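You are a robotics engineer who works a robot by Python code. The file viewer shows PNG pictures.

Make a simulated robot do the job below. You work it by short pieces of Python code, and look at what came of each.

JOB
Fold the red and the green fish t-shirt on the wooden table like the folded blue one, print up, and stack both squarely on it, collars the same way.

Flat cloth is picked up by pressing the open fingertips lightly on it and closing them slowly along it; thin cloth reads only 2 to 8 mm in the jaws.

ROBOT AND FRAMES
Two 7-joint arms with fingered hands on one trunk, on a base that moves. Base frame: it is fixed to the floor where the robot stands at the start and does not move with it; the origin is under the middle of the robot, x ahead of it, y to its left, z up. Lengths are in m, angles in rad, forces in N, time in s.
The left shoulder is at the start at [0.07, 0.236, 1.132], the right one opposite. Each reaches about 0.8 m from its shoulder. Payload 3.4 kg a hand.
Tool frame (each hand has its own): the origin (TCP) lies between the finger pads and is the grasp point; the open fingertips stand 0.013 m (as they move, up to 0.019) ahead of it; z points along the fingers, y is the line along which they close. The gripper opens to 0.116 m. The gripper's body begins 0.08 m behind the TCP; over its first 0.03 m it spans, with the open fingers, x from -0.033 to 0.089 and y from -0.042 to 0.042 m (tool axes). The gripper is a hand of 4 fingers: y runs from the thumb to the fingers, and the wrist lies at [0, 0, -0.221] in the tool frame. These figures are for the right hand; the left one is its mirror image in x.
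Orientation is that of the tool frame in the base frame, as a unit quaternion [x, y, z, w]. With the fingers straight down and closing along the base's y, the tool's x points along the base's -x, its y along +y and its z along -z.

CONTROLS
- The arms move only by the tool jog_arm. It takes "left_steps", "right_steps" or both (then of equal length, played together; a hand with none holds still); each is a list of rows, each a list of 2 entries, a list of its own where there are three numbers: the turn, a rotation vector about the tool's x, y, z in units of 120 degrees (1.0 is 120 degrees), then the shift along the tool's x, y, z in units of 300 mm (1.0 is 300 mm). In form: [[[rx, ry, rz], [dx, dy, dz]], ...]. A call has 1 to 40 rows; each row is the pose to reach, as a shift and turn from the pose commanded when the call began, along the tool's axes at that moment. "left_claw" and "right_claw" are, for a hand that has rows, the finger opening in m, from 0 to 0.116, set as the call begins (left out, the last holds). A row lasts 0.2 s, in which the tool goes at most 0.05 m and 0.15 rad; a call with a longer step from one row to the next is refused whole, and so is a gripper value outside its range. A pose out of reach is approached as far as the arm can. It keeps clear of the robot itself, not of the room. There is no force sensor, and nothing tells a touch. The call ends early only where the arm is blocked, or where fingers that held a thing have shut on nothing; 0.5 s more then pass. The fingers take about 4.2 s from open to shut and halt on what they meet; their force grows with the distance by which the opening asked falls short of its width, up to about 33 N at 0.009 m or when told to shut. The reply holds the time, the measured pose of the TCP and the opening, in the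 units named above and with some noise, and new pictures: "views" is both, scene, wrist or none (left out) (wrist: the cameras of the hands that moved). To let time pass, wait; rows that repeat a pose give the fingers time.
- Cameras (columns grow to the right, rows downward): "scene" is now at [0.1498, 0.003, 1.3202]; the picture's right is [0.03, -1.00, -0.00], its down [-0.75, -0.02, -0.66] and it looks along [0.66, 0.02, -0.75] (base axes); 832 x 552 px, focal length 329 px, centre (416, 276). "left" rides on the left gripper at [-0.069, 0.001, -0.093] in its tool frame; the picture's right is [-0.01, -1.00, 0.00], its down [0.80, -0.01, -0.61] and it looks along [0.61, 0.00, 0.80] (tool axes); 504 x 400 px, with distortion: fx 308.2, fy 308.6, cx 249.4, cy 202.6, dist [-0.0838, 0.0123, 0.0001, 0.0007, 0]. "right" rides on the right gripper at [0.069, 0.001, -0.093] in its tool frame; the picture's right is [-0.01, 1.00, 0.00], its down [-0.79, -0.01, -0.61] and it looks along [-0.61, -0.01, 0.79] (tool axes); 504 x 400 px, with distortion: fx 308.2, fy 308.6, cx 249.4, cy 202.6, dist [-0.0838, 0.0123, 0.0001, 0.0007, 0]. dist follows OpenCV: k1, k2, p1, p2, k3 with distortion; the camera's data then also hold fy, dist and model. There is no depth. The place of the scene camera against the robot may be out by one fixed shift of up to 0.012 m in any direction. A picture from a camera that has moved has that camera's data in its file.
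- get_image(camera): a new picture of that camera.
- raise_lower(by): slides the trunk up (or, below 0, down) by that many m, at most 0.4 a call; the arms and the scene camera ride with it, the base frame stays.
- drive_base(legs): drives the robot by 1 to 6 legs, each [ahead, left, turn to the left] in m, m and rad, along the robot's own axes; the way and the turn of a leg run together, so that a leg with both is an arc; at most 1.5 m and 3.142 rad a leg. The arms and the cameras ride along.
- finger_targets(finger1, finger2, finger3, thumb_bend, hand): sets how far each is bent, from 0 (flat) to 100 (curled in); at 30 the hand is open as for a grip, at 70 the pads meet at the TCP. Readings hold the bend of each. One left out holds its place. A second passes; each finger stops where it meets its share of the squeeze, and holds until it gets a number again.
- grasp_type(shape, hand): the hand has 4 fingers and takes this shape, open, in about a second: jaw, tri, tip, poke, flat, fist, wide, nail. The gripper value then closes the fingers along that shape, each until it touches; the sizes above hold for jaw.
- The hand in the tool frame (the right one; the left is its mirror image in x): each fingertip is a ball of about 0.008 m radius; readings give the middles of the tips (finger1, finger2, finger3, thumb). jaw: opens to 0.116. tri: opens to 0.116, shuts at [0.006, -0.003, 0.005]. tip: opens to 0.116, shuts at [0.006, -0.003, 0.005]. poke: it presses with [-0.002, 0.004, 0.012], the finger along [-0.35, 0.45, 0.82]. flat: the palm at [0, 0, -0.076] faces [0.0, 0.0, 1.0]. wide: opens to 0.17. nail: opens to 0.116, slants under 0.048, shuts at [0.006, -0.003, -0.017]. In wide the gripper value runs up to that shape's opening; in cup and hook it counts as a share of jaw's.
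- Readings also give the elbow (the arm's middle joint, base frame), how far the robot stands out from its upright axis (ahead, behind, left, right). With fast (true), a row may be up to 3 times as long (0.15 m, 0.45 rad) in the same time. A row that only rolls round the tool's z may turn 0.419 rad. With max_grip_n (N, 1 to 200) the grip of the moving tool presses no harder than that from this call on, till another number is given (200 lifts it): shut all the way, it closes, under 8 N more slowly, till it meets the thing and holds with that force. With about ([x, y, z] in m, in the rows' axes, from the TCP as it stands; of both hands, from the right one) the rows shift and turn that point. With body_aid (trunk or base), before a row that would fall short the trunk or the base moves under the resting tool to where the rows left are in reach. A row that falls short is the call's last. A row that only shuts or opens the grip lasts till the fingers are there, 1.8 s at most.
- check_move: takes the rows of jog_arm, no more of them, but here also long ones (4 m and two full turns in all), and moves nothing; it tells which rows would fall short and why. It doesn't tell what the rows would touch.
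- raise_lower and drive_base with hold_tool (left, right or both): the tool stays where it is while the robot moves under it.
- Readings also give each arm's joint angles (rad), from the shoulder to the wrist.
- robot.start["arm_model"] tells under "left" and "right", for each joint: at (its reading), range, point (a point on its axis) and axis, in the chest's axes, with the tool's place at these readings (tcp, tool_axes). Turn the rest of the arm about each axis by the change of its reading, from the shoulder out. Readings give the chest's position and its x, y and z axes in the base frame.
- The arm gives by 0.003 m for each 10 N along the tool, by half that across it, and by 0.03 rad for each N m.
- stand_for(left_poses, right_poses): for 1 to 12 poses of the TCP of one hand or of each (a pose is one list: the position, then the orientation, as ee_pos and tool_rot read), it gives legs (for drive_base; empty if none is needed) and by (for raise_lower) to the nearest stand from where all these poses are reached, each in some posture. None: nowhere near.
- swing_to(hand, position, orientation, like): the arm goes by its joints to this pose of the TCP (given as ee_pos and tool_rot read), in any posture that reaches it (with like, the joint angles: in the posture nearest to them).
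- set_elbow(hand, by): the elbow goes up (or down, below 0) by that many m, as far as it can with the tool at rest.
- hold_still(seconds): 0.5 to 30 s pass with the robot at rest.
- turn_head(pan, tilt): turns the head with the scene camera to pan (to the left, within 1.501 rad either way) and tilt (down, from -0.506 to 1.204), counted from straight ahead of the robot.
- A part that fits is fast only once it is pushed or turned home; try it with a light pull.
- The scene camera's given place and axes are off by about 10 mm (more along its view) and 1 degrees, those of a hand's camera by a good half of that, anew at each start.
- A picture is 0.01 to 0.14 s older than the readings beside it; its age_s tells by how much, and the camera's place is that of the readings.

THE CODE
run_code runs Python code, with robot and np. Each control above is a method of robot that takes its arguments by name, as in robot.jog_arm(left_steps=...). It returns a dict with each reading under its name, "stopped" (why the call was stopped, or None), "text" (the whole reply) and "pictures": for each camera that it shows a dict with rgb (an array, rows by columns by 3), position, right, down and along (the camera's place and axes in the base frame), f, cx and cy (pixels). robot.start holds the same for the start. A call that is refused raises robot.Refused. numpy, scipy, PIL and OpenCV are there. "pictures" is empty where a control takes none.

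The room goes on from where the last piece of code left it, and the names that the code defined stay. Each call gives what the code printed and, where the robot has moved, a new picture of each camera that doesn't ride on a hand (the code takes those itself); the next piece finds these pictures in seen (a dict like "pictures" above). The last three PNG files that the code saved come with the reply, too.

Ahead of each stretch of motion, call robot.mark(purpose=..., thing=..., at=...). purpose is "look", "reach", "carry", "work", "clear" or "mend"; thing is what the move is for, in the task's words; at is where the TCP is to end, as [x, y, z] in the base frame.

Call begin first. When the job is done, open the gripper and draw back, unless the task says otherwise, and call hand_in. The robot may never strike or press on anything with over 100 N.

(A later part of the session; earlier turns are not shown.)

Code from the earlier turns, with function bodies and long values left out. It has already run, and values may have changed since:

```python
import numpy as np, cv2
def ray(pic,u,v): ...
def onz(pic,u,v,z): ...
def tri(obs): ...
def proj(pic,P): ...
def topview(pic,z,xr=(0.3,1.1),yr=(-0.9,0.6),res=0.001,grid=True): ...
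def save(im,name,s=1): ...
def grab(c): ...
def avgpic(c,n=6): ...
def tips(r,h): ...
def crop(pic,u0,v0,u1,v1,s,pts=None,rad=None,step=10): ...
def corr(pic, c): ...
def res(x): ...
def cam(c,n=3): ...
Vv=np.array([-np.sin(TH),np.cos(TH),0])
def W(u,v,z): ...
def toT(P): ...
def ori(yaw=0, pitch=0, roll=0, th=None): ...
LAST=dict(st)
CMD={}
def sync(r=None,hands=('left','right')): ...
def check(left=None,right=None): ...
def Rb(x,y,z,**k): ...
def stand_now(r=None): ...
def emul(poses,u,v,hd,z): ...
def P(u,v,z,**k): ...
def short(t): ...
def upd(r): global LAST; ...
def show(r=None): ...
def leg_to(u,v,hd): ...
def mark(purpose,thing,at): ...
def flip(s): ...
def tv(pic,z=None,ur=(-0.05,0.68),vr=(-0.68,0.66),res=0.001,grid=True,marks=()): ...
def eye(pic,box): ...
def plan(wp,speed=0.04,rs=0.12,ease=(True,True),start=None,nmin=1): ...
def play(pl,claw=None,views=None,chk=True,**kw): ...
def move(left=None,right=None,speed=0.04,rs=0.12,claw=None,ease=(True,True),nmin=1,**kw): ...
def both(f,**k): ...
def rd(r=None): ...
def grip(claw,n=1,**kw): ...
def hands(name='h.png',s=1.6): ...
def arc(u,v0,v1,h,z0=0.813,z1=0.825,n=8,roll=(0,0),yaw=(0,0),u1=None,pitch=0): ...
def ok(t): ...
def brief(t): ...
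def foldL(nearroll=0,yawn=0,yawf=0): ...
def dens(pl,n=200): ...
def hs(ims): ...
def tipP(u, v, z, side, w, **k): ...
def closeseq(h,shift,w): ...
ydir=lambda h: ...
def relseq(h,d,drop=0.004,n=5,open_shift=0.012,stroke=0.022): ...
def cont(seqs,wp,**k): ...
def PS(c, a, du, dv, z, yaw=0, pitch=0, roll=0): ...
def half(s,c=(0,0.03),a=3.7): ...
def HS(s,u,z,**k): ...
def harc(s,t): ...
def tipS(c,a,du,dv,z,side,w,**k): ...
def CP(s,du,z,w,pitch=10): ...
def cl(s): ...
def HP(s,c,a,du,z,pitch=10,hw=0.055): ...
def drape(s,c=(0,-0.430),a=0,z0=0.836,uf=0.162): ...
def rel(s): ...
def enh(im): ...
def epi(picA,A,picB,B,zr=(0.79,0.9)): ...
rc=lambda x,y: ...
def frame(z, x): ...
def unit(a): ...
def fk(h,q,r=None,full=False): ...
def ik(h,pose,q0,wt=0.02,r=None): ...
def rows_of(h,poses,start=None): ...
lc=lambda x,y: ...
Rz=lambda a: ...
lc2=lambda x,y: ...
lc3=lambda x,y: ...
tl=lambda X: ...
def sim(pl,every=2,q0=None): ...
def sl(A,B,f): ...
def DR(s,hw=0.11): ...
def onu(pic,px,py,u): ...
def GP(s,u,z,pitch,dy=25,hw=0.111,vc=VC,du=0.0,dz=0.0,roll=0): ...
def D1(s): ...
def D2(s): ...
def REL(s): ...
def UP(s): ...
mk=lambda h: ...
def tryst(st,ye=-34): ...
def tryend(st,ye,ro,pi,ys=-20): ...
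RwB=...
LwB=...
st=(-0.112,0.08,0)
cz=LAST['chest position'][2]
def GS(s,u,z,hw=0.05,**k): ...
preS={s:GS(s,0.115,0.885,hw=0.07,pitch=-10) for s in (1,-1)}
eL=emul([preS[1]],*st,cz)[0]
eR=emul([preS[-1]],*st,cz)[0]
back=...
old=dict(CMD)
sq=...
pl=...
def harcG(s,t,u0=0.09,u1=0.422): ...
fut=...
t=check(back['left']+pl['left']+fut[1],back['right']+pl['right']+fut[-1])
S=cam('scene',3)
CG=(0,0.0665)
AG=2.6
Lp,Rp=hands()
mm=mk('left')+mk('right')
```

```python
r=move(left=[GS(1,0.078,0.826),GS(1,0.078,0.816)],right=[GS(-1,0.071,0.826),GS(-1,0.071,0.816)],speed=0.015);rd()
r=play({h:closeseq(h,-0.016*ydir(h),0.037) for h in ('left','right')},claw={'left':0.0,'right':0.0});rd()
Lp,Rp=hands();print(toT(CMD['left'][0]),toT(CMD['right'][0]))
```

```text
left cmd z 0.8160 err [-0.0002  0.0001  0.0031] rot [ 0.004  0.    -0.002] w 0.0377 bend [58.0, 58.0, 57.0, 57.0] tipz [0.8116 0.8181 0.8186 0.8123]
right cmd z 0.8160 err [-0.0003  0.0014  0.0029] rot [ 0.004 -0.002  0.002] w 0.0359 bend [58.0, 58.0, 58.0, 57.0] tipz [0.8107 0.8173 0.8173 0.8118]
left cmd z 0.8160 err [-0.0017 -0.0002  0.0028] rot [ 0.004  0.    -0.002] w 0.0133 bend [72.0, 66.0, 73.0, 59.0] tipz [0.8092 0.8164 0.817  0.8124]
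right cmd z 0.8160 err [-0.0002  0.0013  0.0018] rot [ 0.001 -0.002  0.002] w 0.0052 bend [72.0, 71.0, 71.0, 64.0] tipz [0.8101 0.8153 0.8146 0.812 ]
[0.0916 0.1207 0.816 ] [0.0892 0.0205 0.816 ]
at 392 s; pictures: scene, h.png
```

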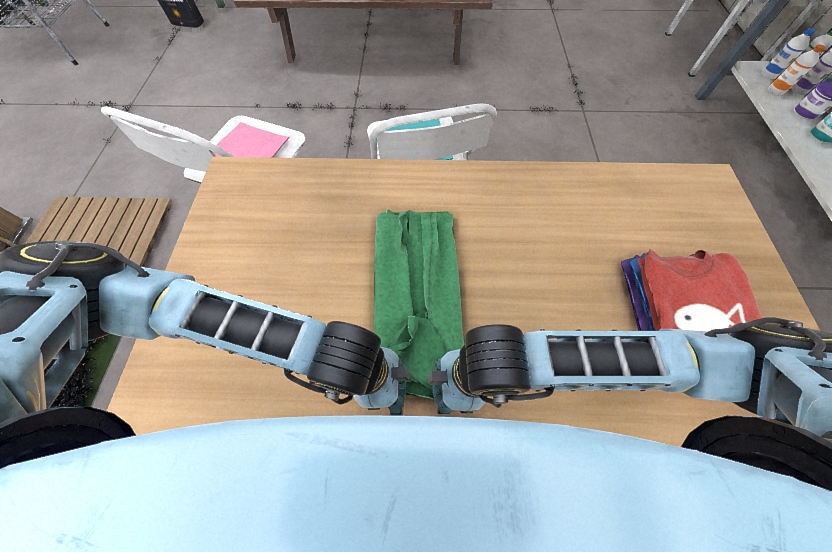

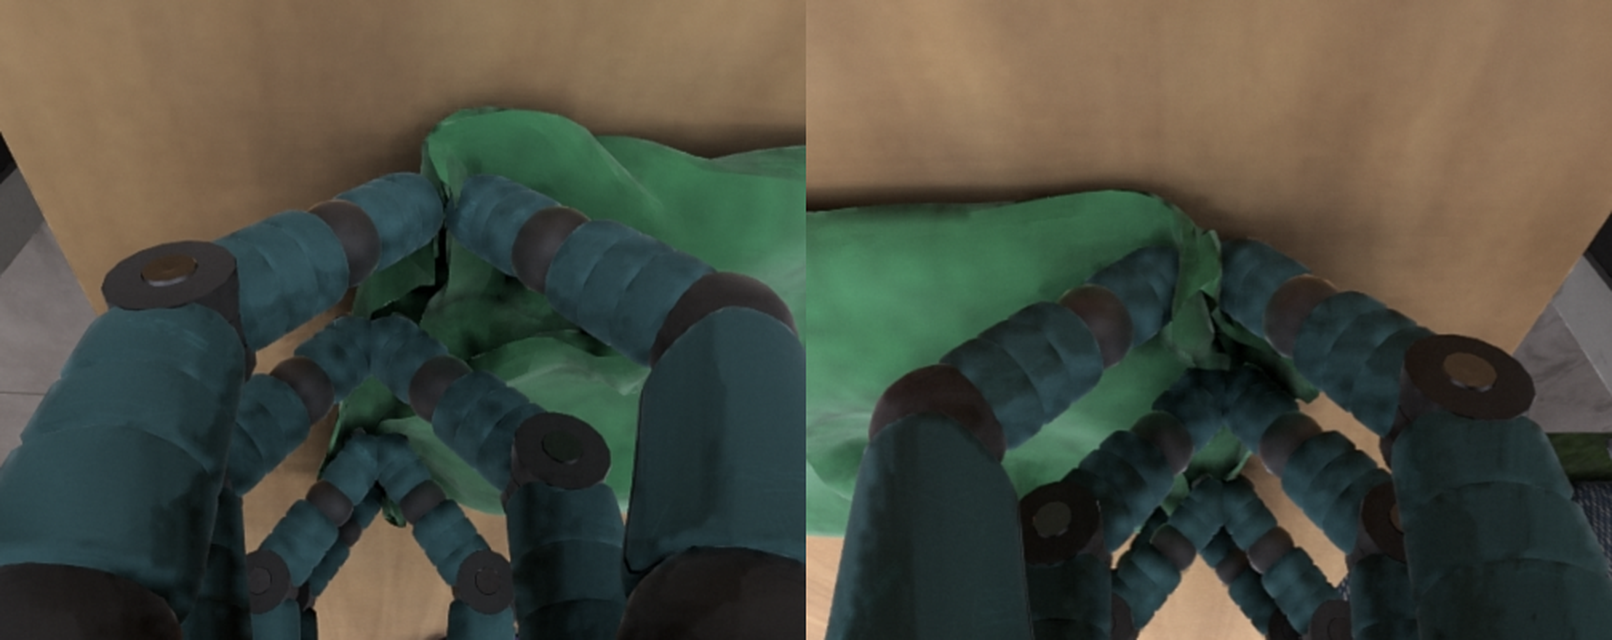

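```python
def harcG(s,t,u1=0.426):
    u0=0.094 if s>0 else 0.087;f=(1-np.cos(t))/2
    return GS(s,u0+(u1-u0)*f,0.816+0.02*f+0.125*np.sin(t),pitch=-15*np.sin(t)-6*f)
full={h:[harcG(s,t) for t in np.linspace(0,np.pi,13)[1:]] for h,s in (('left',1),('right',-1))}
t=check(**full);print(brief(t));assert ok(t)
mark('work','green t-shirt: fold it in half',harcG(1,np.pi)[0])
r=both(lambda s:[harcG(s,t) for t in np.linspace(0,0.55*np.pi,8)[1:]],speed=0.025);rd()
Lp,Rp=hands();S=cam('scene',3);save(crop(S,320,150,520,400,4),'a.png')
```

```text
OK
left cmd z 0.9510 err [-0.0005  0.      0.0007] rot [ 0.002 -0.    -0.001] w 0.012 bend [74.0, 69.0, 74.0, 61.0] tipz [0.9454 0.9547 0.9528 0.9419]
right cmd z 0.9510 err [-0.0001  0.0012  0.0006] rot [ 0.002 -0.001  0.001] w 0.0044 bend [72.0, 71.0, 71.0, 64.0] tipz [0.9448 0.9519 0.9471 0.9417]
at 396 s; pictures: scene, h.png, a.png
```

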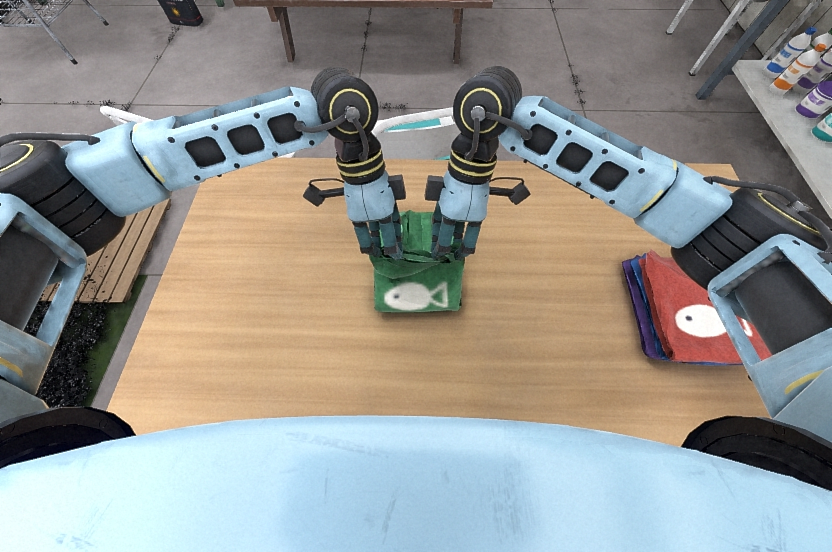

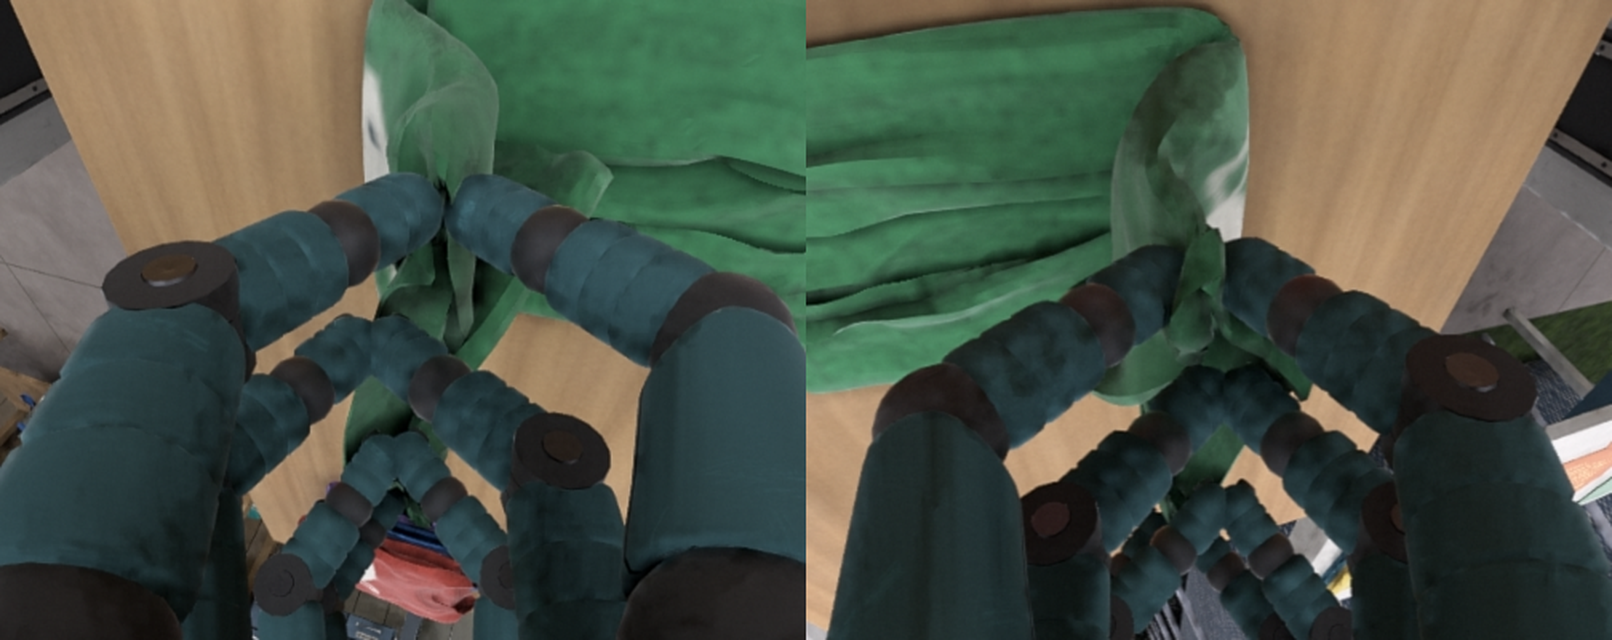

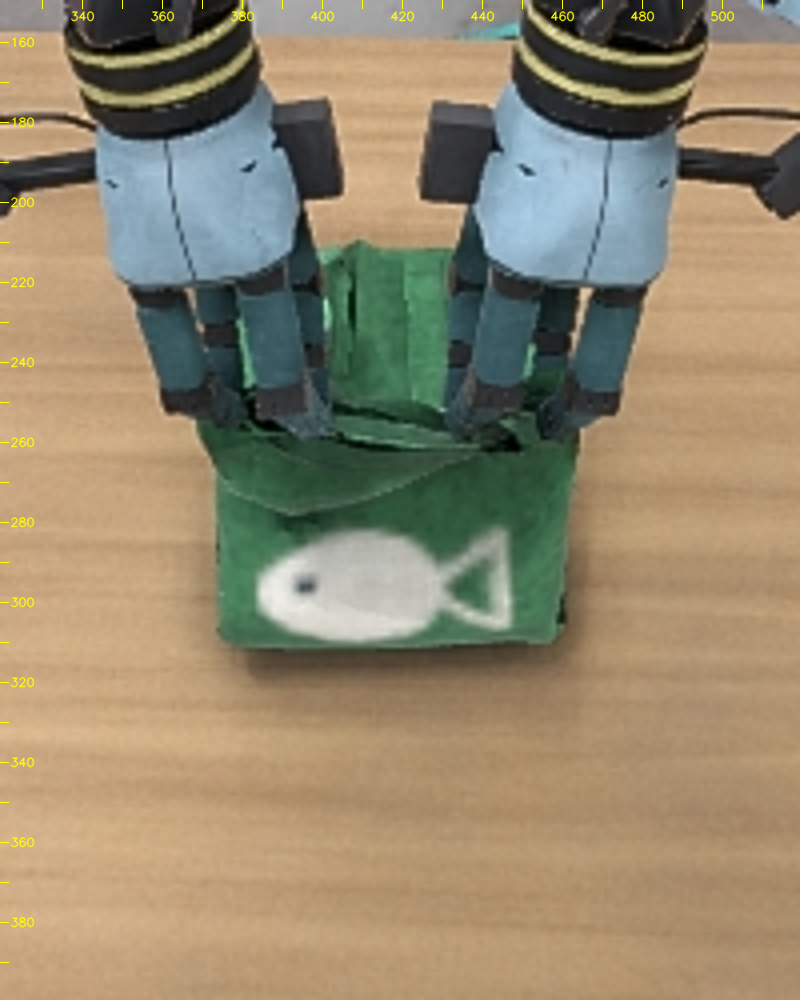

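```python
r=both(lambda s:[harcG(s,t) for t in np.linspace(0.55*np.pi,np.pi,7)[1:]],speed=0.022);rd()
Lp,Rp=hands();S=cam('scene',3);save(tv(S,0.818,ur=(0.18,0.53),vr=(-0.08,0.26),res=0.0004),'t0.png')
```

```text
left cmd z 0.8360 err [0.0002 0.     0.0004] rot [-0.002  0.001  0.002] w 0.012 bend [75.0, 69.0, 74.0, 61.0] tipz [0.8303 0.8371 0.8371 0.8301]
right cmd z 0.8360 err [0.0003 0.0012 0.0001] rot [0.    0.003 0.001] w 0.0047 bend [72.0, 71.0, 71.0, 64.0] tipz [0.8284 0.8352 0.8323 0.829 ]
at 398 s; pictures: scene, h.png, t0.png
```

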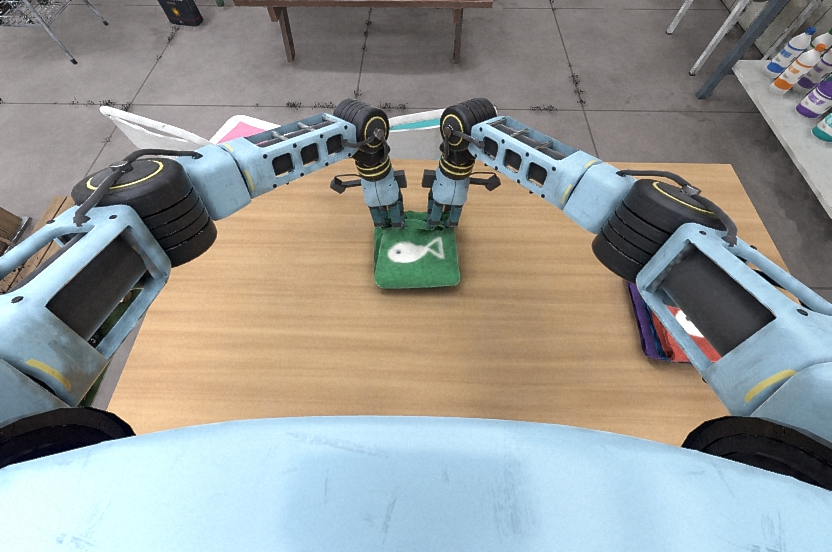

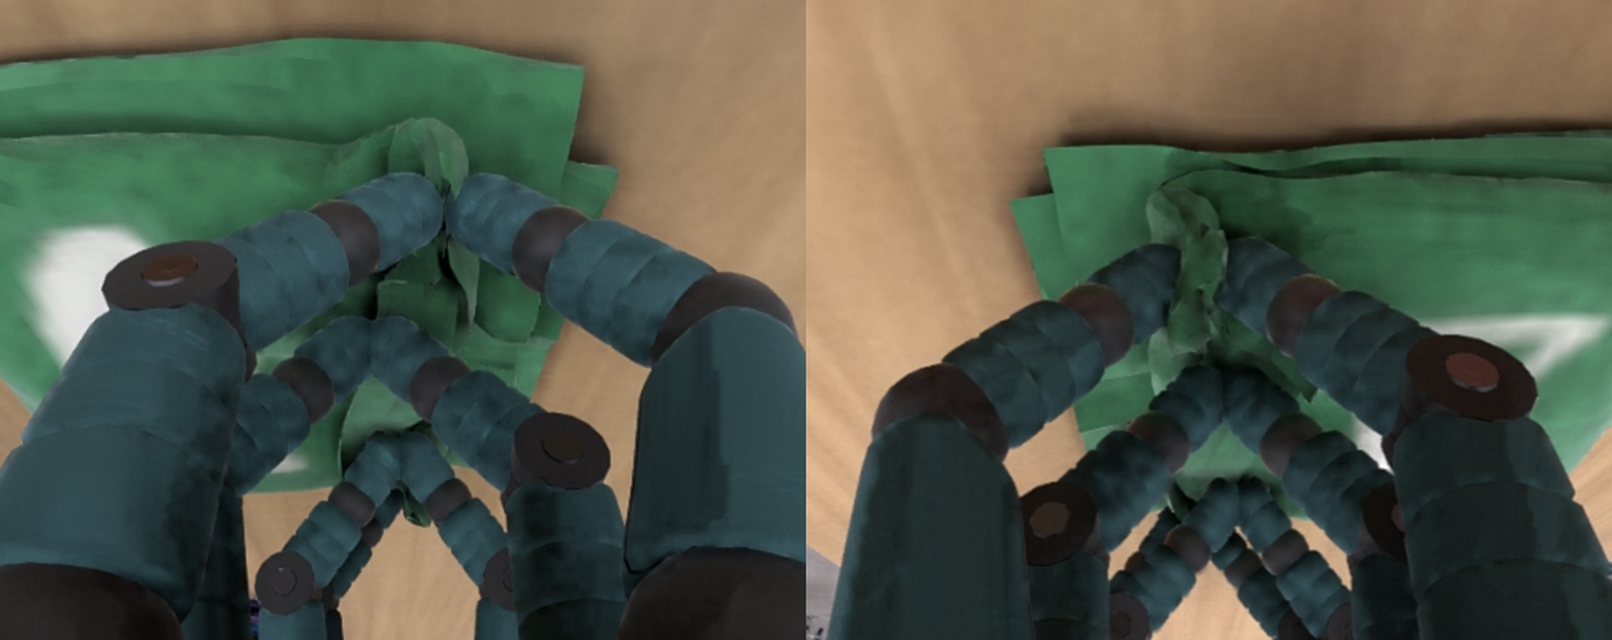

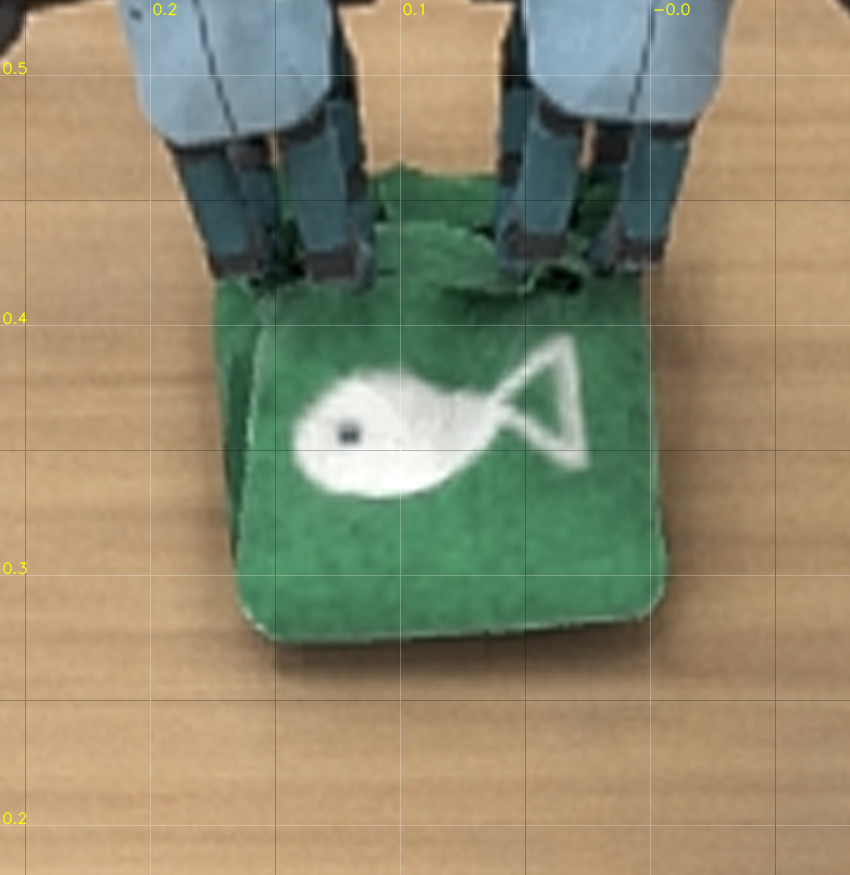

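```python
S=cam('scene',6);Lp=cam('left',3);Rp=cam('right',3)
save(crop(S,360,200,480,300,9),'a.png')
save(hs([tv(Lp,0.82,ur=(0.3,0.5),vr=(0.0,0.2),res=0.0003),tv(Rp,0.82,ur=(0.3,0.5),vr=(-0.03,0.17),res=0.0003)]),'t0.png')
p,e=tri([(S,441.5,237),(Rp,360,199)]);print('tail far',toT(p),e)
p,e=tri([(S,444,257),(Rp,496,198)]);print('tail near',toT(p),e)
```

```text
tail far [0.3882 0.0312 0.8294] [0.0011, 0.0011]
tail near [0.3355 0.0268 0.8368] [0.0003, 0.0003]
at 398 s; pictures: a.png, t0.png
```

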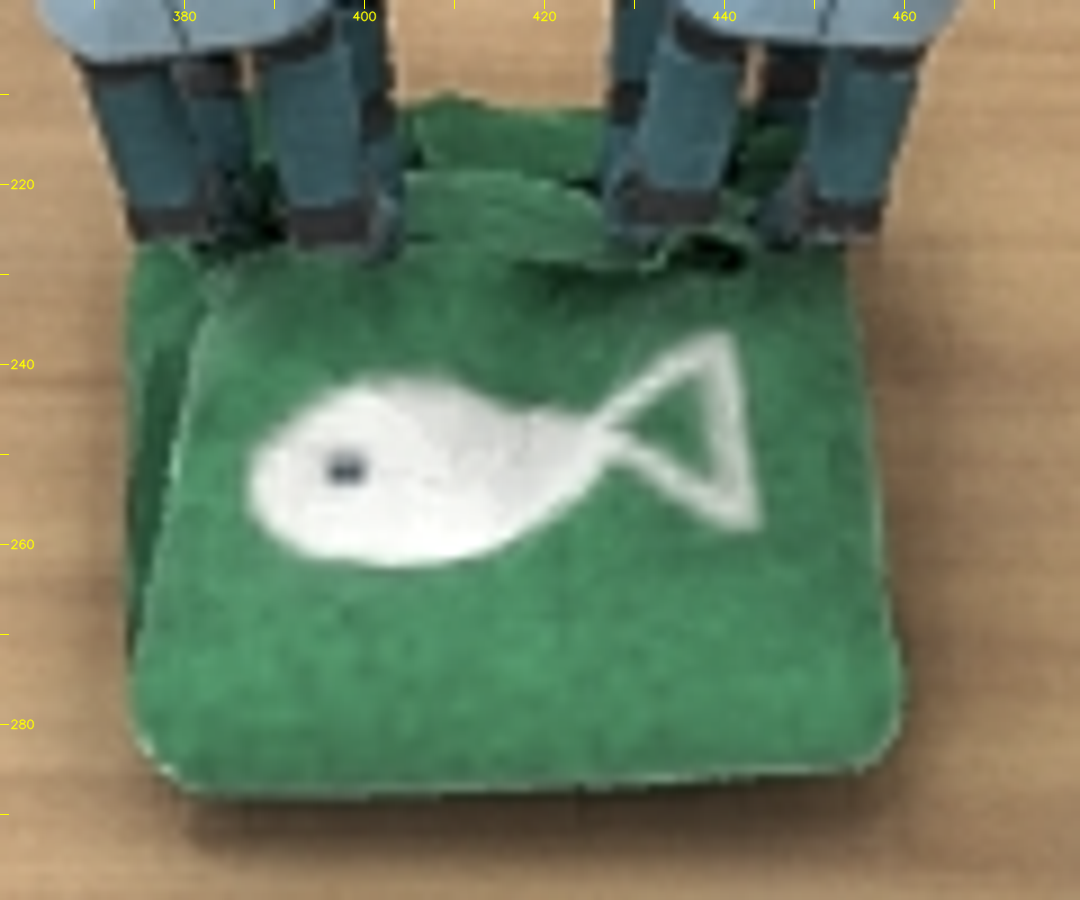

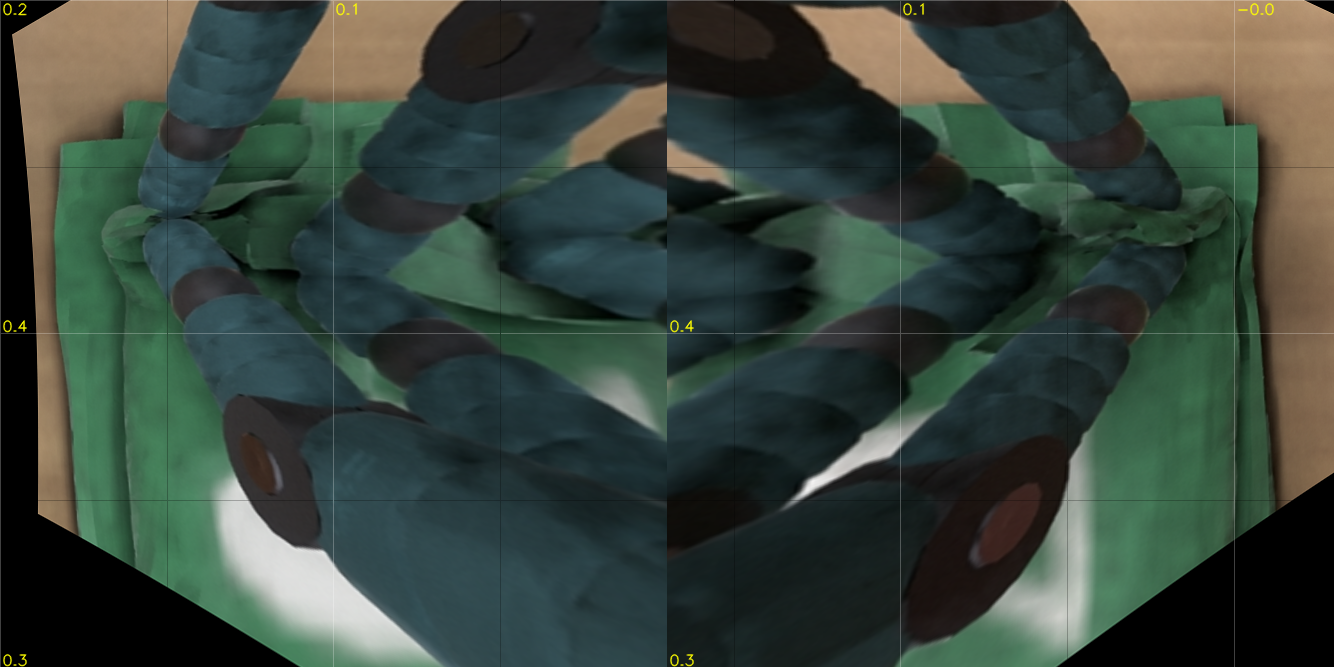

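```python
mark('work','green t-shirt: square the top half',GS(1,0.43,0.836,hw=0.06)[0])
r=move(left=[GS(1,0.430,0.836,hw=0.060,pitch=-4)],right=[GS(-1,0.429,0.836,hw=0.050,pitch=-4)],speed=0.008)
mark('clear','green t-shirt',GS(1,0.43,0.842,hw=0.06)[0])
op=lambda s,hw:[GS(s,0.43,0.836+0.0006*i,hw=hw,pitch=-4+1.4*i) for i in range(1,11)]
r=play({'left':op(1,0.06),'right':op(-1,0.05)},claw={'left':0.06,'right':0.06});rd()
S=cam('scene',5);Lp,Rp=hands();save(crop(S,360,200,480,300,9),'a.png')
```

```text
left cmd z 0.8420 err [-0.0003  0.      0.0004] rot [0.    0.005 0.005] w 0.0601 bend [49.0, 50.0, 50.0, 49.0] tipz [0.8278 0.8336 0.8481 0.8411]
right cmd z 0.8420 err [0.0003 0.0015 0.0002] rot [-0.002  0.004  0.002] w 0.0601 bend [49.0, 49.0, 50.0, 49.0] tipz [0.828  0.8336 0.8464 0.8422]
at 410 s; pictures: scene, h.png, a.png
```

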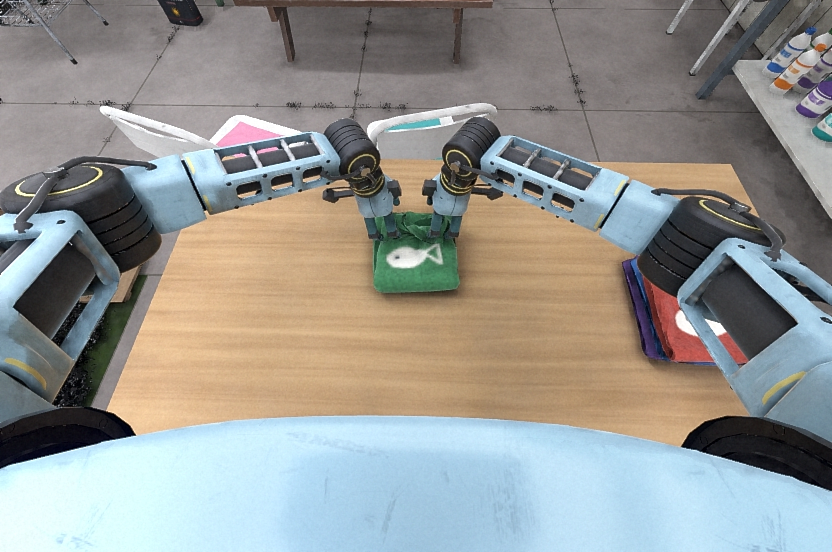

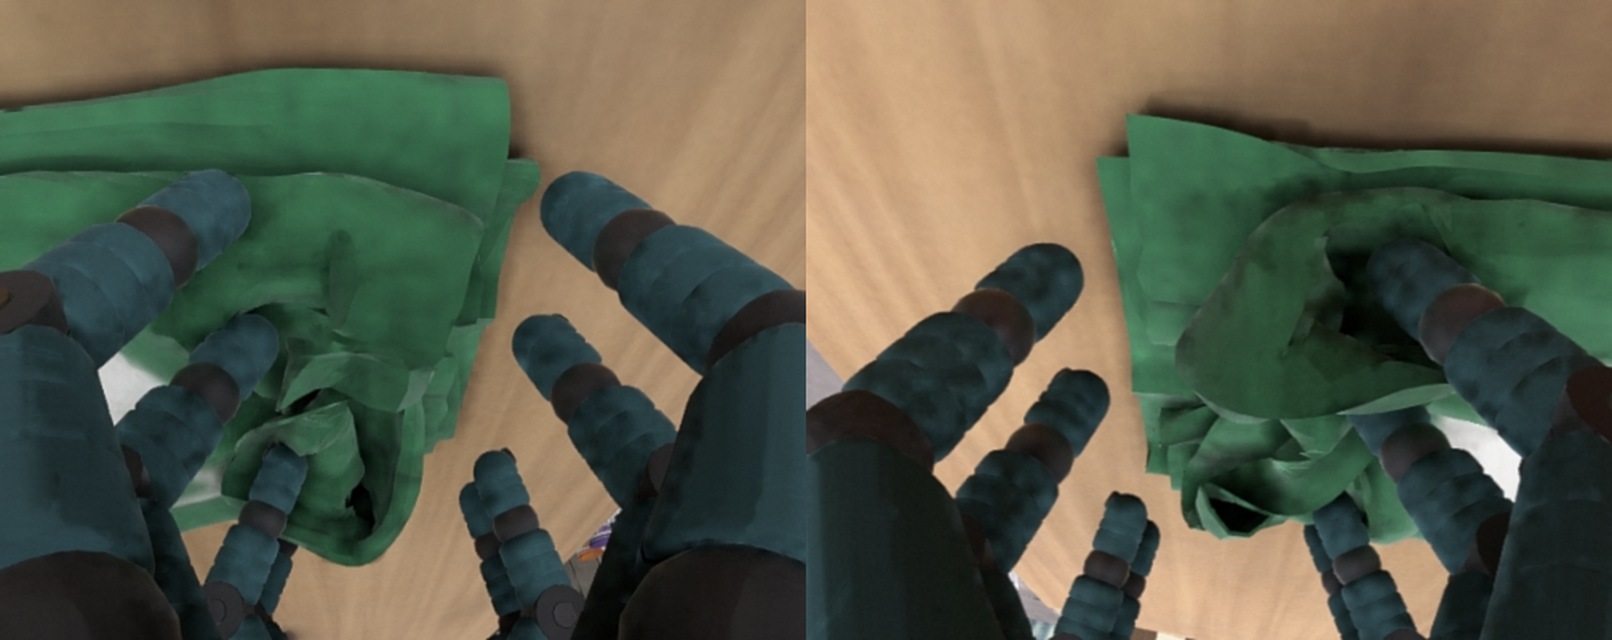

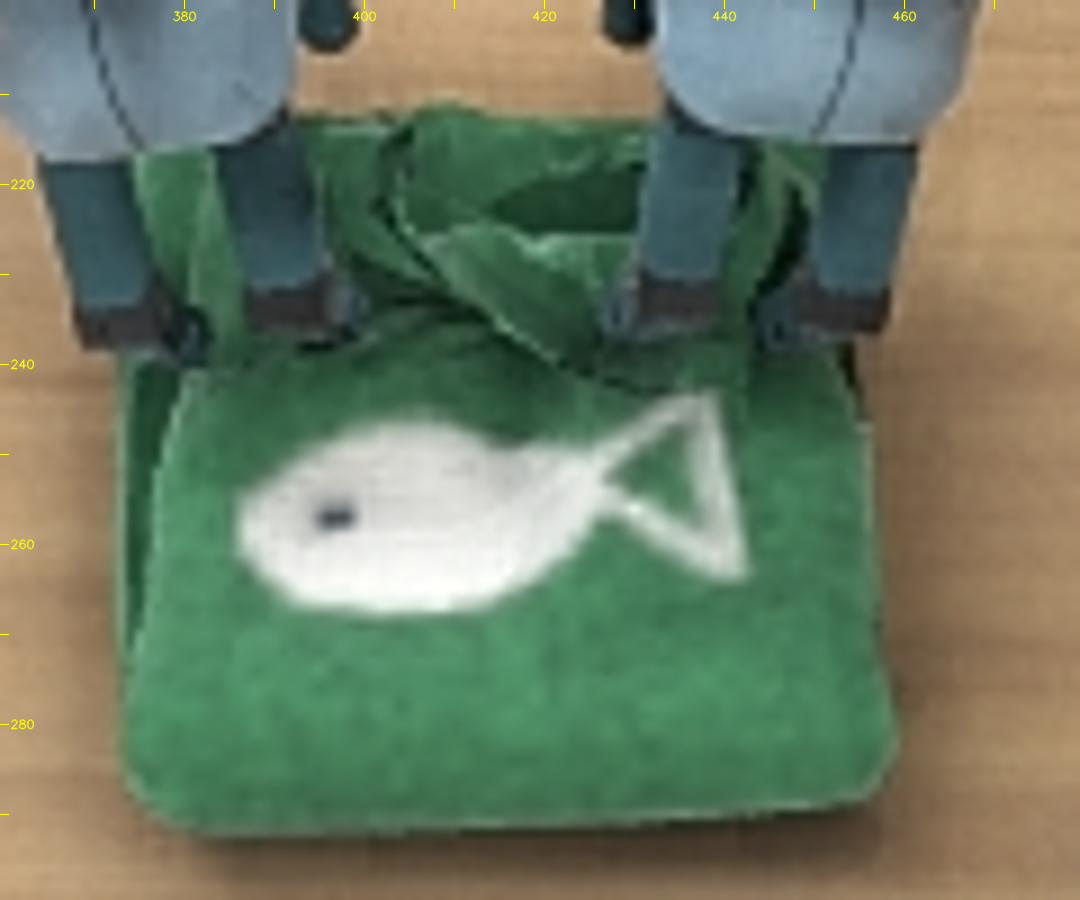

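```python
mark('work','green t-shirt: stroke the collar flat',GS(1,0.495,0.84,hw=0.06)[0])
def stroke(s,hw): return [GS(s,0.445,0.8415,hw=hw,pitch=12,roll=-s*6),GS(s,0.47,0.8405,hw=hw,pitch=14,roll=-s*5),GS(s,0.492,0.840,hw=hw,pitch=15,roll=-s*5)]
r=move(left=stroke(1,0.06),right=stroke(-1,0.052),speed=0.014);rd()
S=cam('scene',5);Lp,Rp=hands();save(crop(S,360,200,480,300,9),'a.png')
```

```text
left cmd z 0.8400 err [ 0.0003 -0.0002  0.0006] rot [ 0.     0.003 -0.   ] w 0.0601 bend [49.0, 49.0, 50.0, 49.0] tipz [0.8241 0.8273 0.8483 0.8439]
right cmd z 0.8400 err [-0.0001  0.0008  0.0003] rot [-0.004 -0.     0.   ] w 0.0603 bend [49.0, 49.0, 50.0, 49.0] tipz [0.8242 0.8273 0.8465 0.8448]
at 413 s; pictures: scene, h.png, a.png
```

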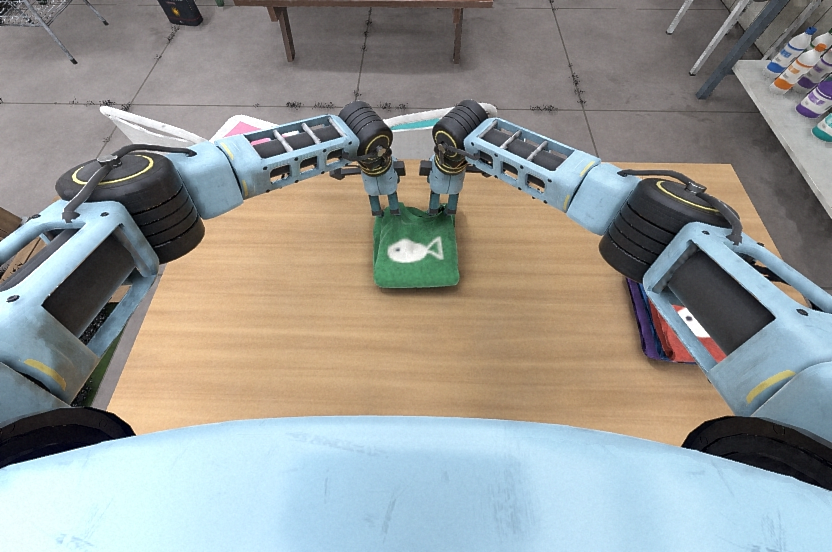

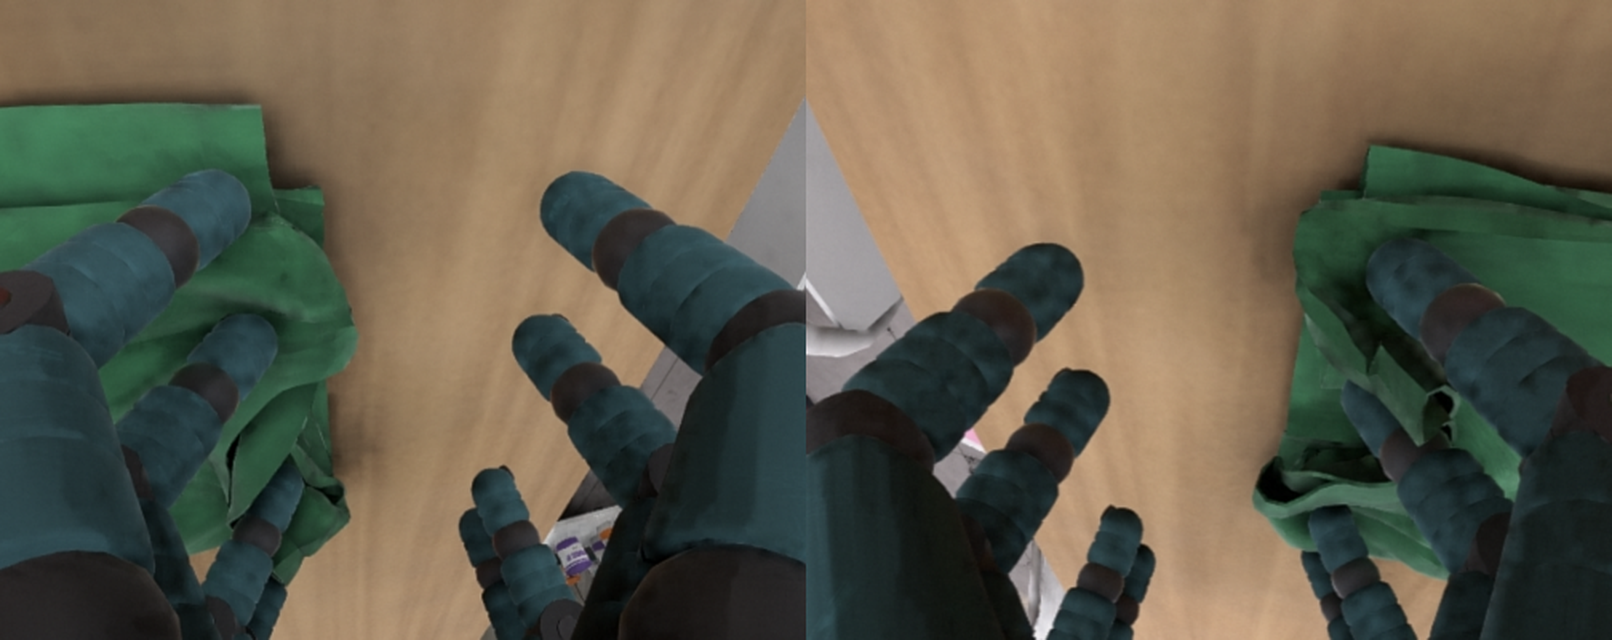

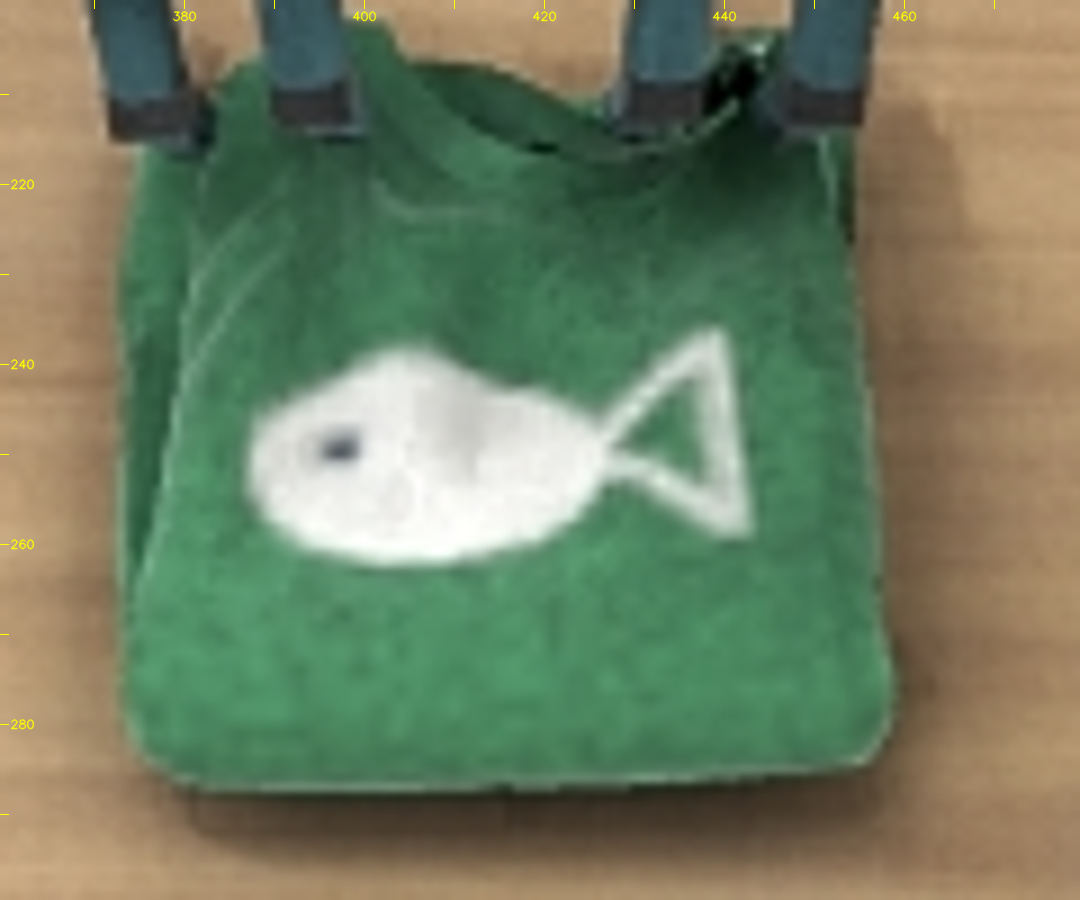

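```python
mark('clear','green t-shirt',GS(1,0.30,0.90,hw=0.11)[0])
Lw=[GS(1,0.497,0.848,hw=0.061,pitch=15,roll=-5),GS(1,0.50,0.862,hw=0.064,pitch=15,roll=-5),GS(1,0.495,0.885,hw=0.07,pitch=14,roll=-6),GS(1,0.42,0.908,hw=0.09,pitch=10,roll=-7),GS(1,0.30,0.90,hw=0.10,pitch=8,roll=-8)]
Rw=[GS(-1,0.508,0.841,hw=0.063,pitch=17,roll=5),GS(-1,0.522,0.850,hw=0.074,pitch=19,roll=5),GS(-1,0.515,0.885,hw=0.08,pitch=18,roll=6),GS(-1,0.42,0.908,hw=0.09,pitch=10,roll=7),GS(-1,0.30,0.90,hw=0.10,pitch=8,roll=8)]
p1=plan({'left':Lw[:2],'right':Rw[:2]},speed=0.014,ease=(True,False))
pl=cont(p1,{'left':Lw[2:],'right':Rw[2:]},speed=0.035)
r=play(pl,claw={'left':0.046,'right':0.046});rd()
S=cam('scene',6);Lp,Rp=hands();save(crop(S,360,190,480,300,9),'a.png');save(tv(S,0.822,ur=(0.18,0.53),vr=(-0.08,0.26),res=0.0004),'t0.png')
```

```text
left cmd z 0.9000 err [-0.      0.0005  0.0005] rot [ 0.002 -0.002 -0.001] w 0.0452 bend [54.0, 54.0, 54.0, 55.0] tipz [0.888  0.8936 0.9024 0.8972]
right cmd z 0.9000 err [-0.0007  0.0002  0.001 ] rot [0.001 0.001 0.001] w 0.0452 bend [54.0, 54.0, 54.0, 54.0] tipz [0.8894 0.8938 0.9035 0.8972]
at 416 s; pictures: scene, h.png, a.png, t0.png
```

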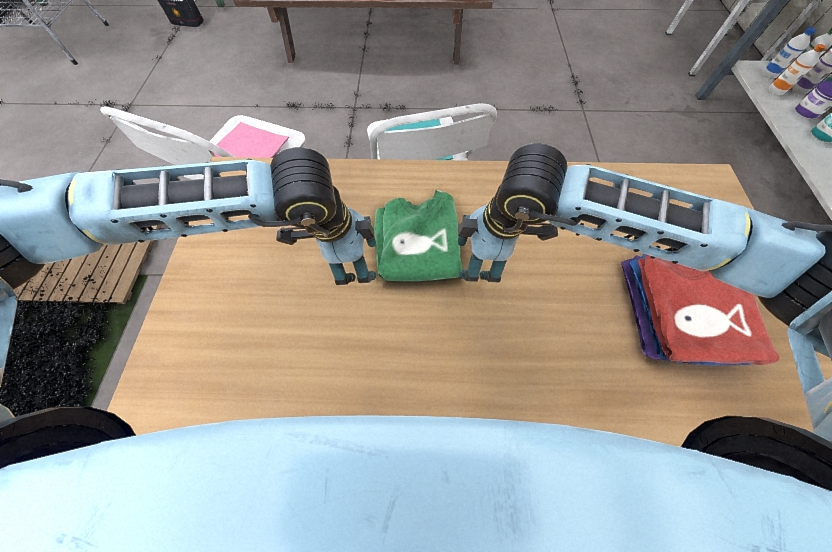

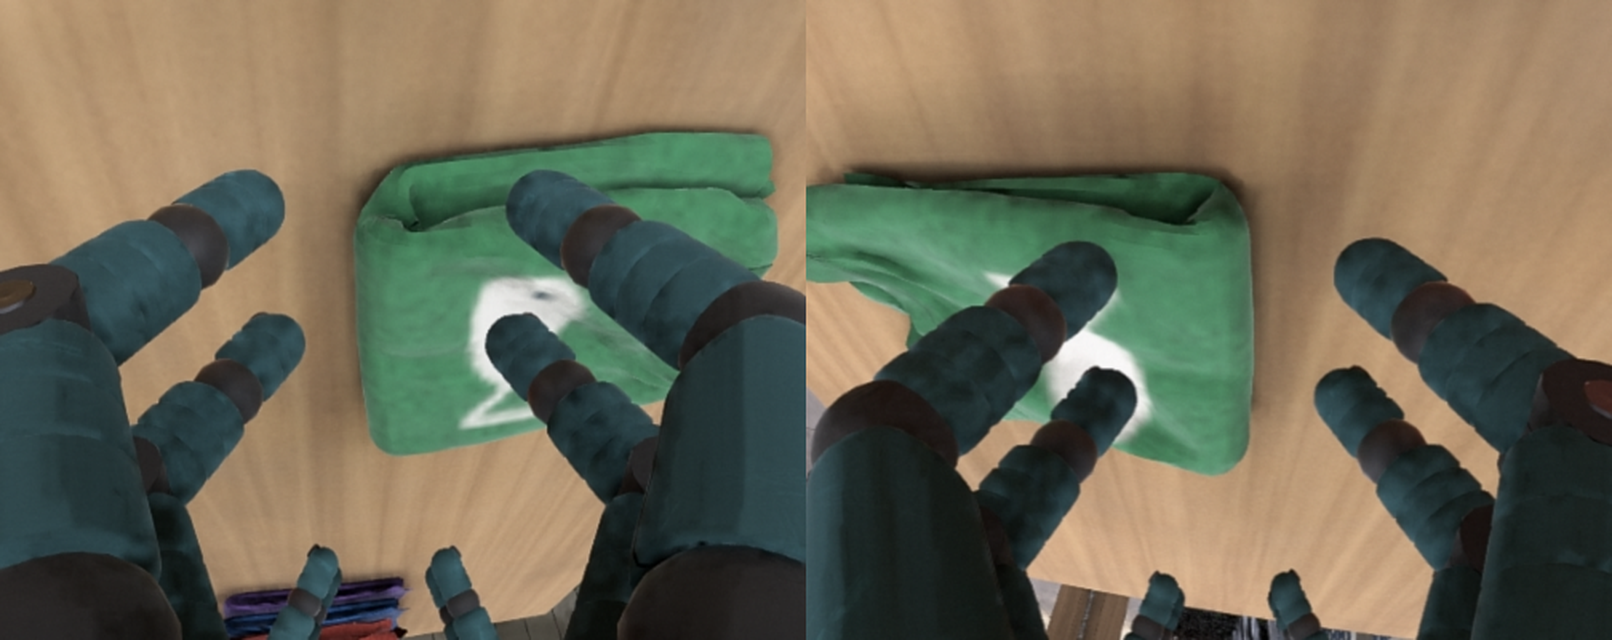

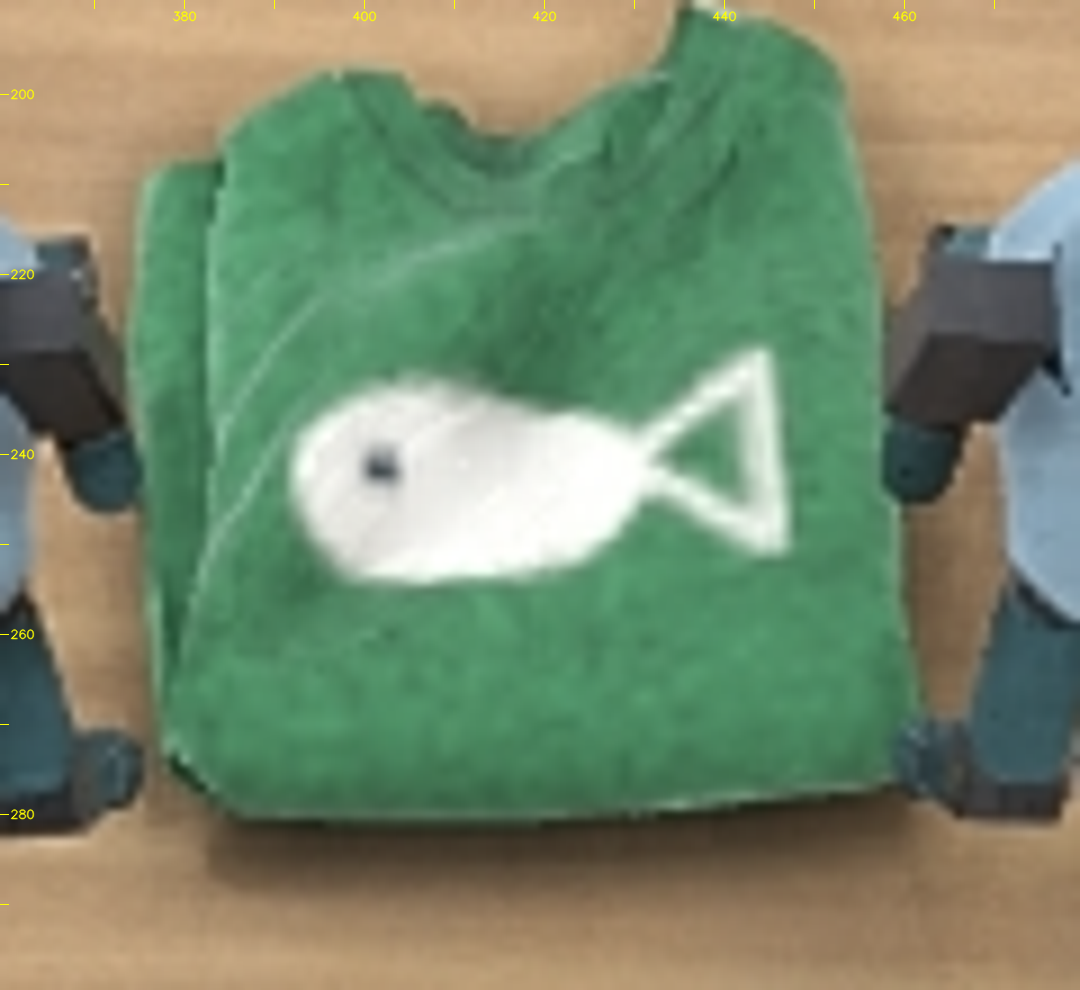

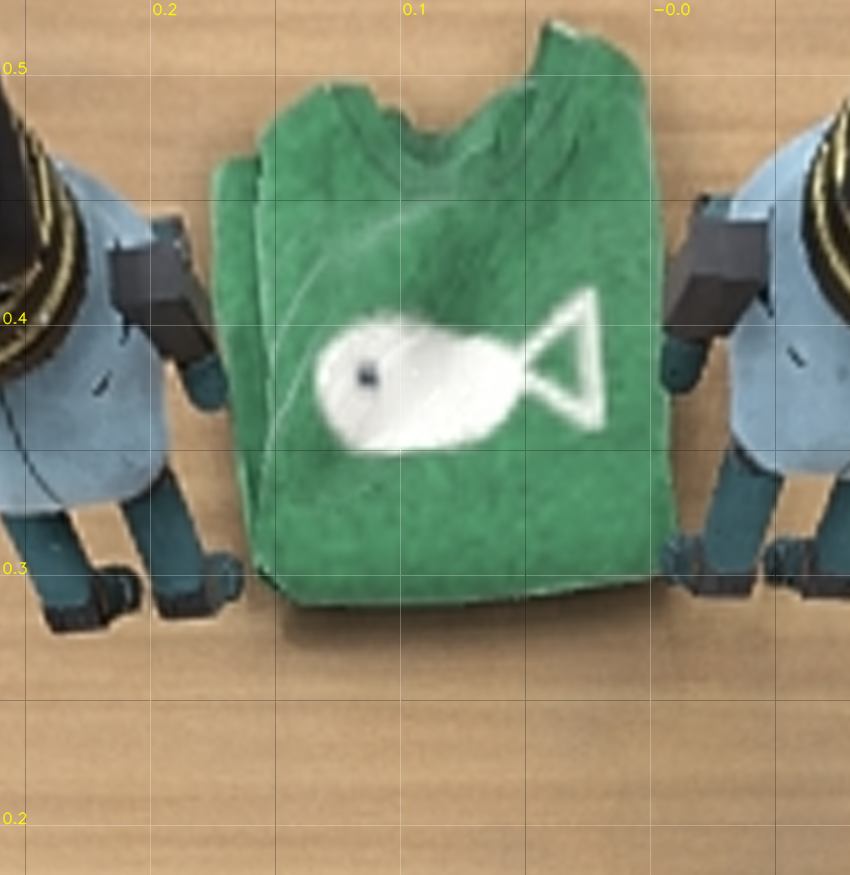

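```python
Lp=cam('left',3);Rp=cam('right',3)
save(hs([tv(Lp,0.817,ur=(0.24,0.54),vr=(-0.04,0.21),res=0.0004),tv(Rp,0.817,ur=(0.24,0.54),vr=(-0.04,0.21),res=0.0004)]),'t0.png')
p,e=tri([(S,401.8,241.5),(Lp,*eye(Lp,(331,180,347,190)))]);print('eye',toT(p),e)
p,e=tri([(S,446.5,250.5),(Lp,288,266.5)]);print('tail near',toT(p),e)
p,e=tri([(S,446.5,250.5),(Rp,(985-806)/1.6,273/1.6)]);print('tail?',toT(p),e)
p,e=tri([(S,444.5,228.5),(Rp,(985-806)/1.6,273/1.6)]);print('tail far',toT(p),e)
# crease: tangent planes from scene and hand cameras
for nm,pic,uvs in (('S',S,[(390,280.5),(415,280.5),(440,279),(455,277.5)]),('L',Lp,[(222,145),(223,180),(227,230),(231,265)]),('R',Rp,[(277,140),(279,180),(279,230),(277,275)])):
    for uv in uvs: print(nm,uv,[toT(onz(pic,*uv,z))[:2].round(3) for z in (0.81,0.82,0.83)])
```

```text
eye [0.3771 0.1129 0.829 ] [0.0018, 0.0018]
tail near [0.3537 0.0207 0.8352] [0.0016, 0.0016]
tail? [0.3801 0.0156 0.8332] [0.0236, 0.0236]
tail far [0.4094 0.0237 0.8315] [0.0013, 0.0013]
S (390, 280.5) [array([0.294, 0.134]), array([0.289, 0.133]), array([0.284, 0.132])]
S (415, 280.5) [array([0.295, 0.083]), array([0.29 , 0.083]), array([0.285, 0.083])]
S (440, 279) [array([0.299, 0.033]), array([0.295, 0.034]), array([0.29 , 0.034])]
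S (455, 277.5) [array([0.304, 0.002]), array([0.299, 0.004]), array([0.294, 0.005])]
L (222, 145) [array([0.296, 0.135]), array([0.296, 0.142]), array([0.295, 0.149])]
L (223, 180) [array([0.298, 0.104]), array([0.297, 0.113]), array([0.296, 0.121])]
L (227, 230) [array([0.302, 0.046]), array([0.301, 0.058]), array([0.3 , 0.07])]
L (231, 265) [array([ 0.307, -0.009]), array([0.306, 0.006]), array([0.304, 0.021])]
R (277, 140) [array([0.303, 0.003]), array([ 0.303, -0.003]), array([ 0.303, -0.01 ])]
R (279, 180) [array([0.3  , 0.036]), array([0.3  , 0.028]), array([0.299, 0.019])]
R (279, 230) [array([0.296, 0.09 ]), array([0.296, 0.078]), array([0.296, 0.066])]
R (277, 275) [array([0.292, 0.158]), array([0.293, 0.142]), array([0.293, 0.126])]
at 416 s; pictures: t0.png
```

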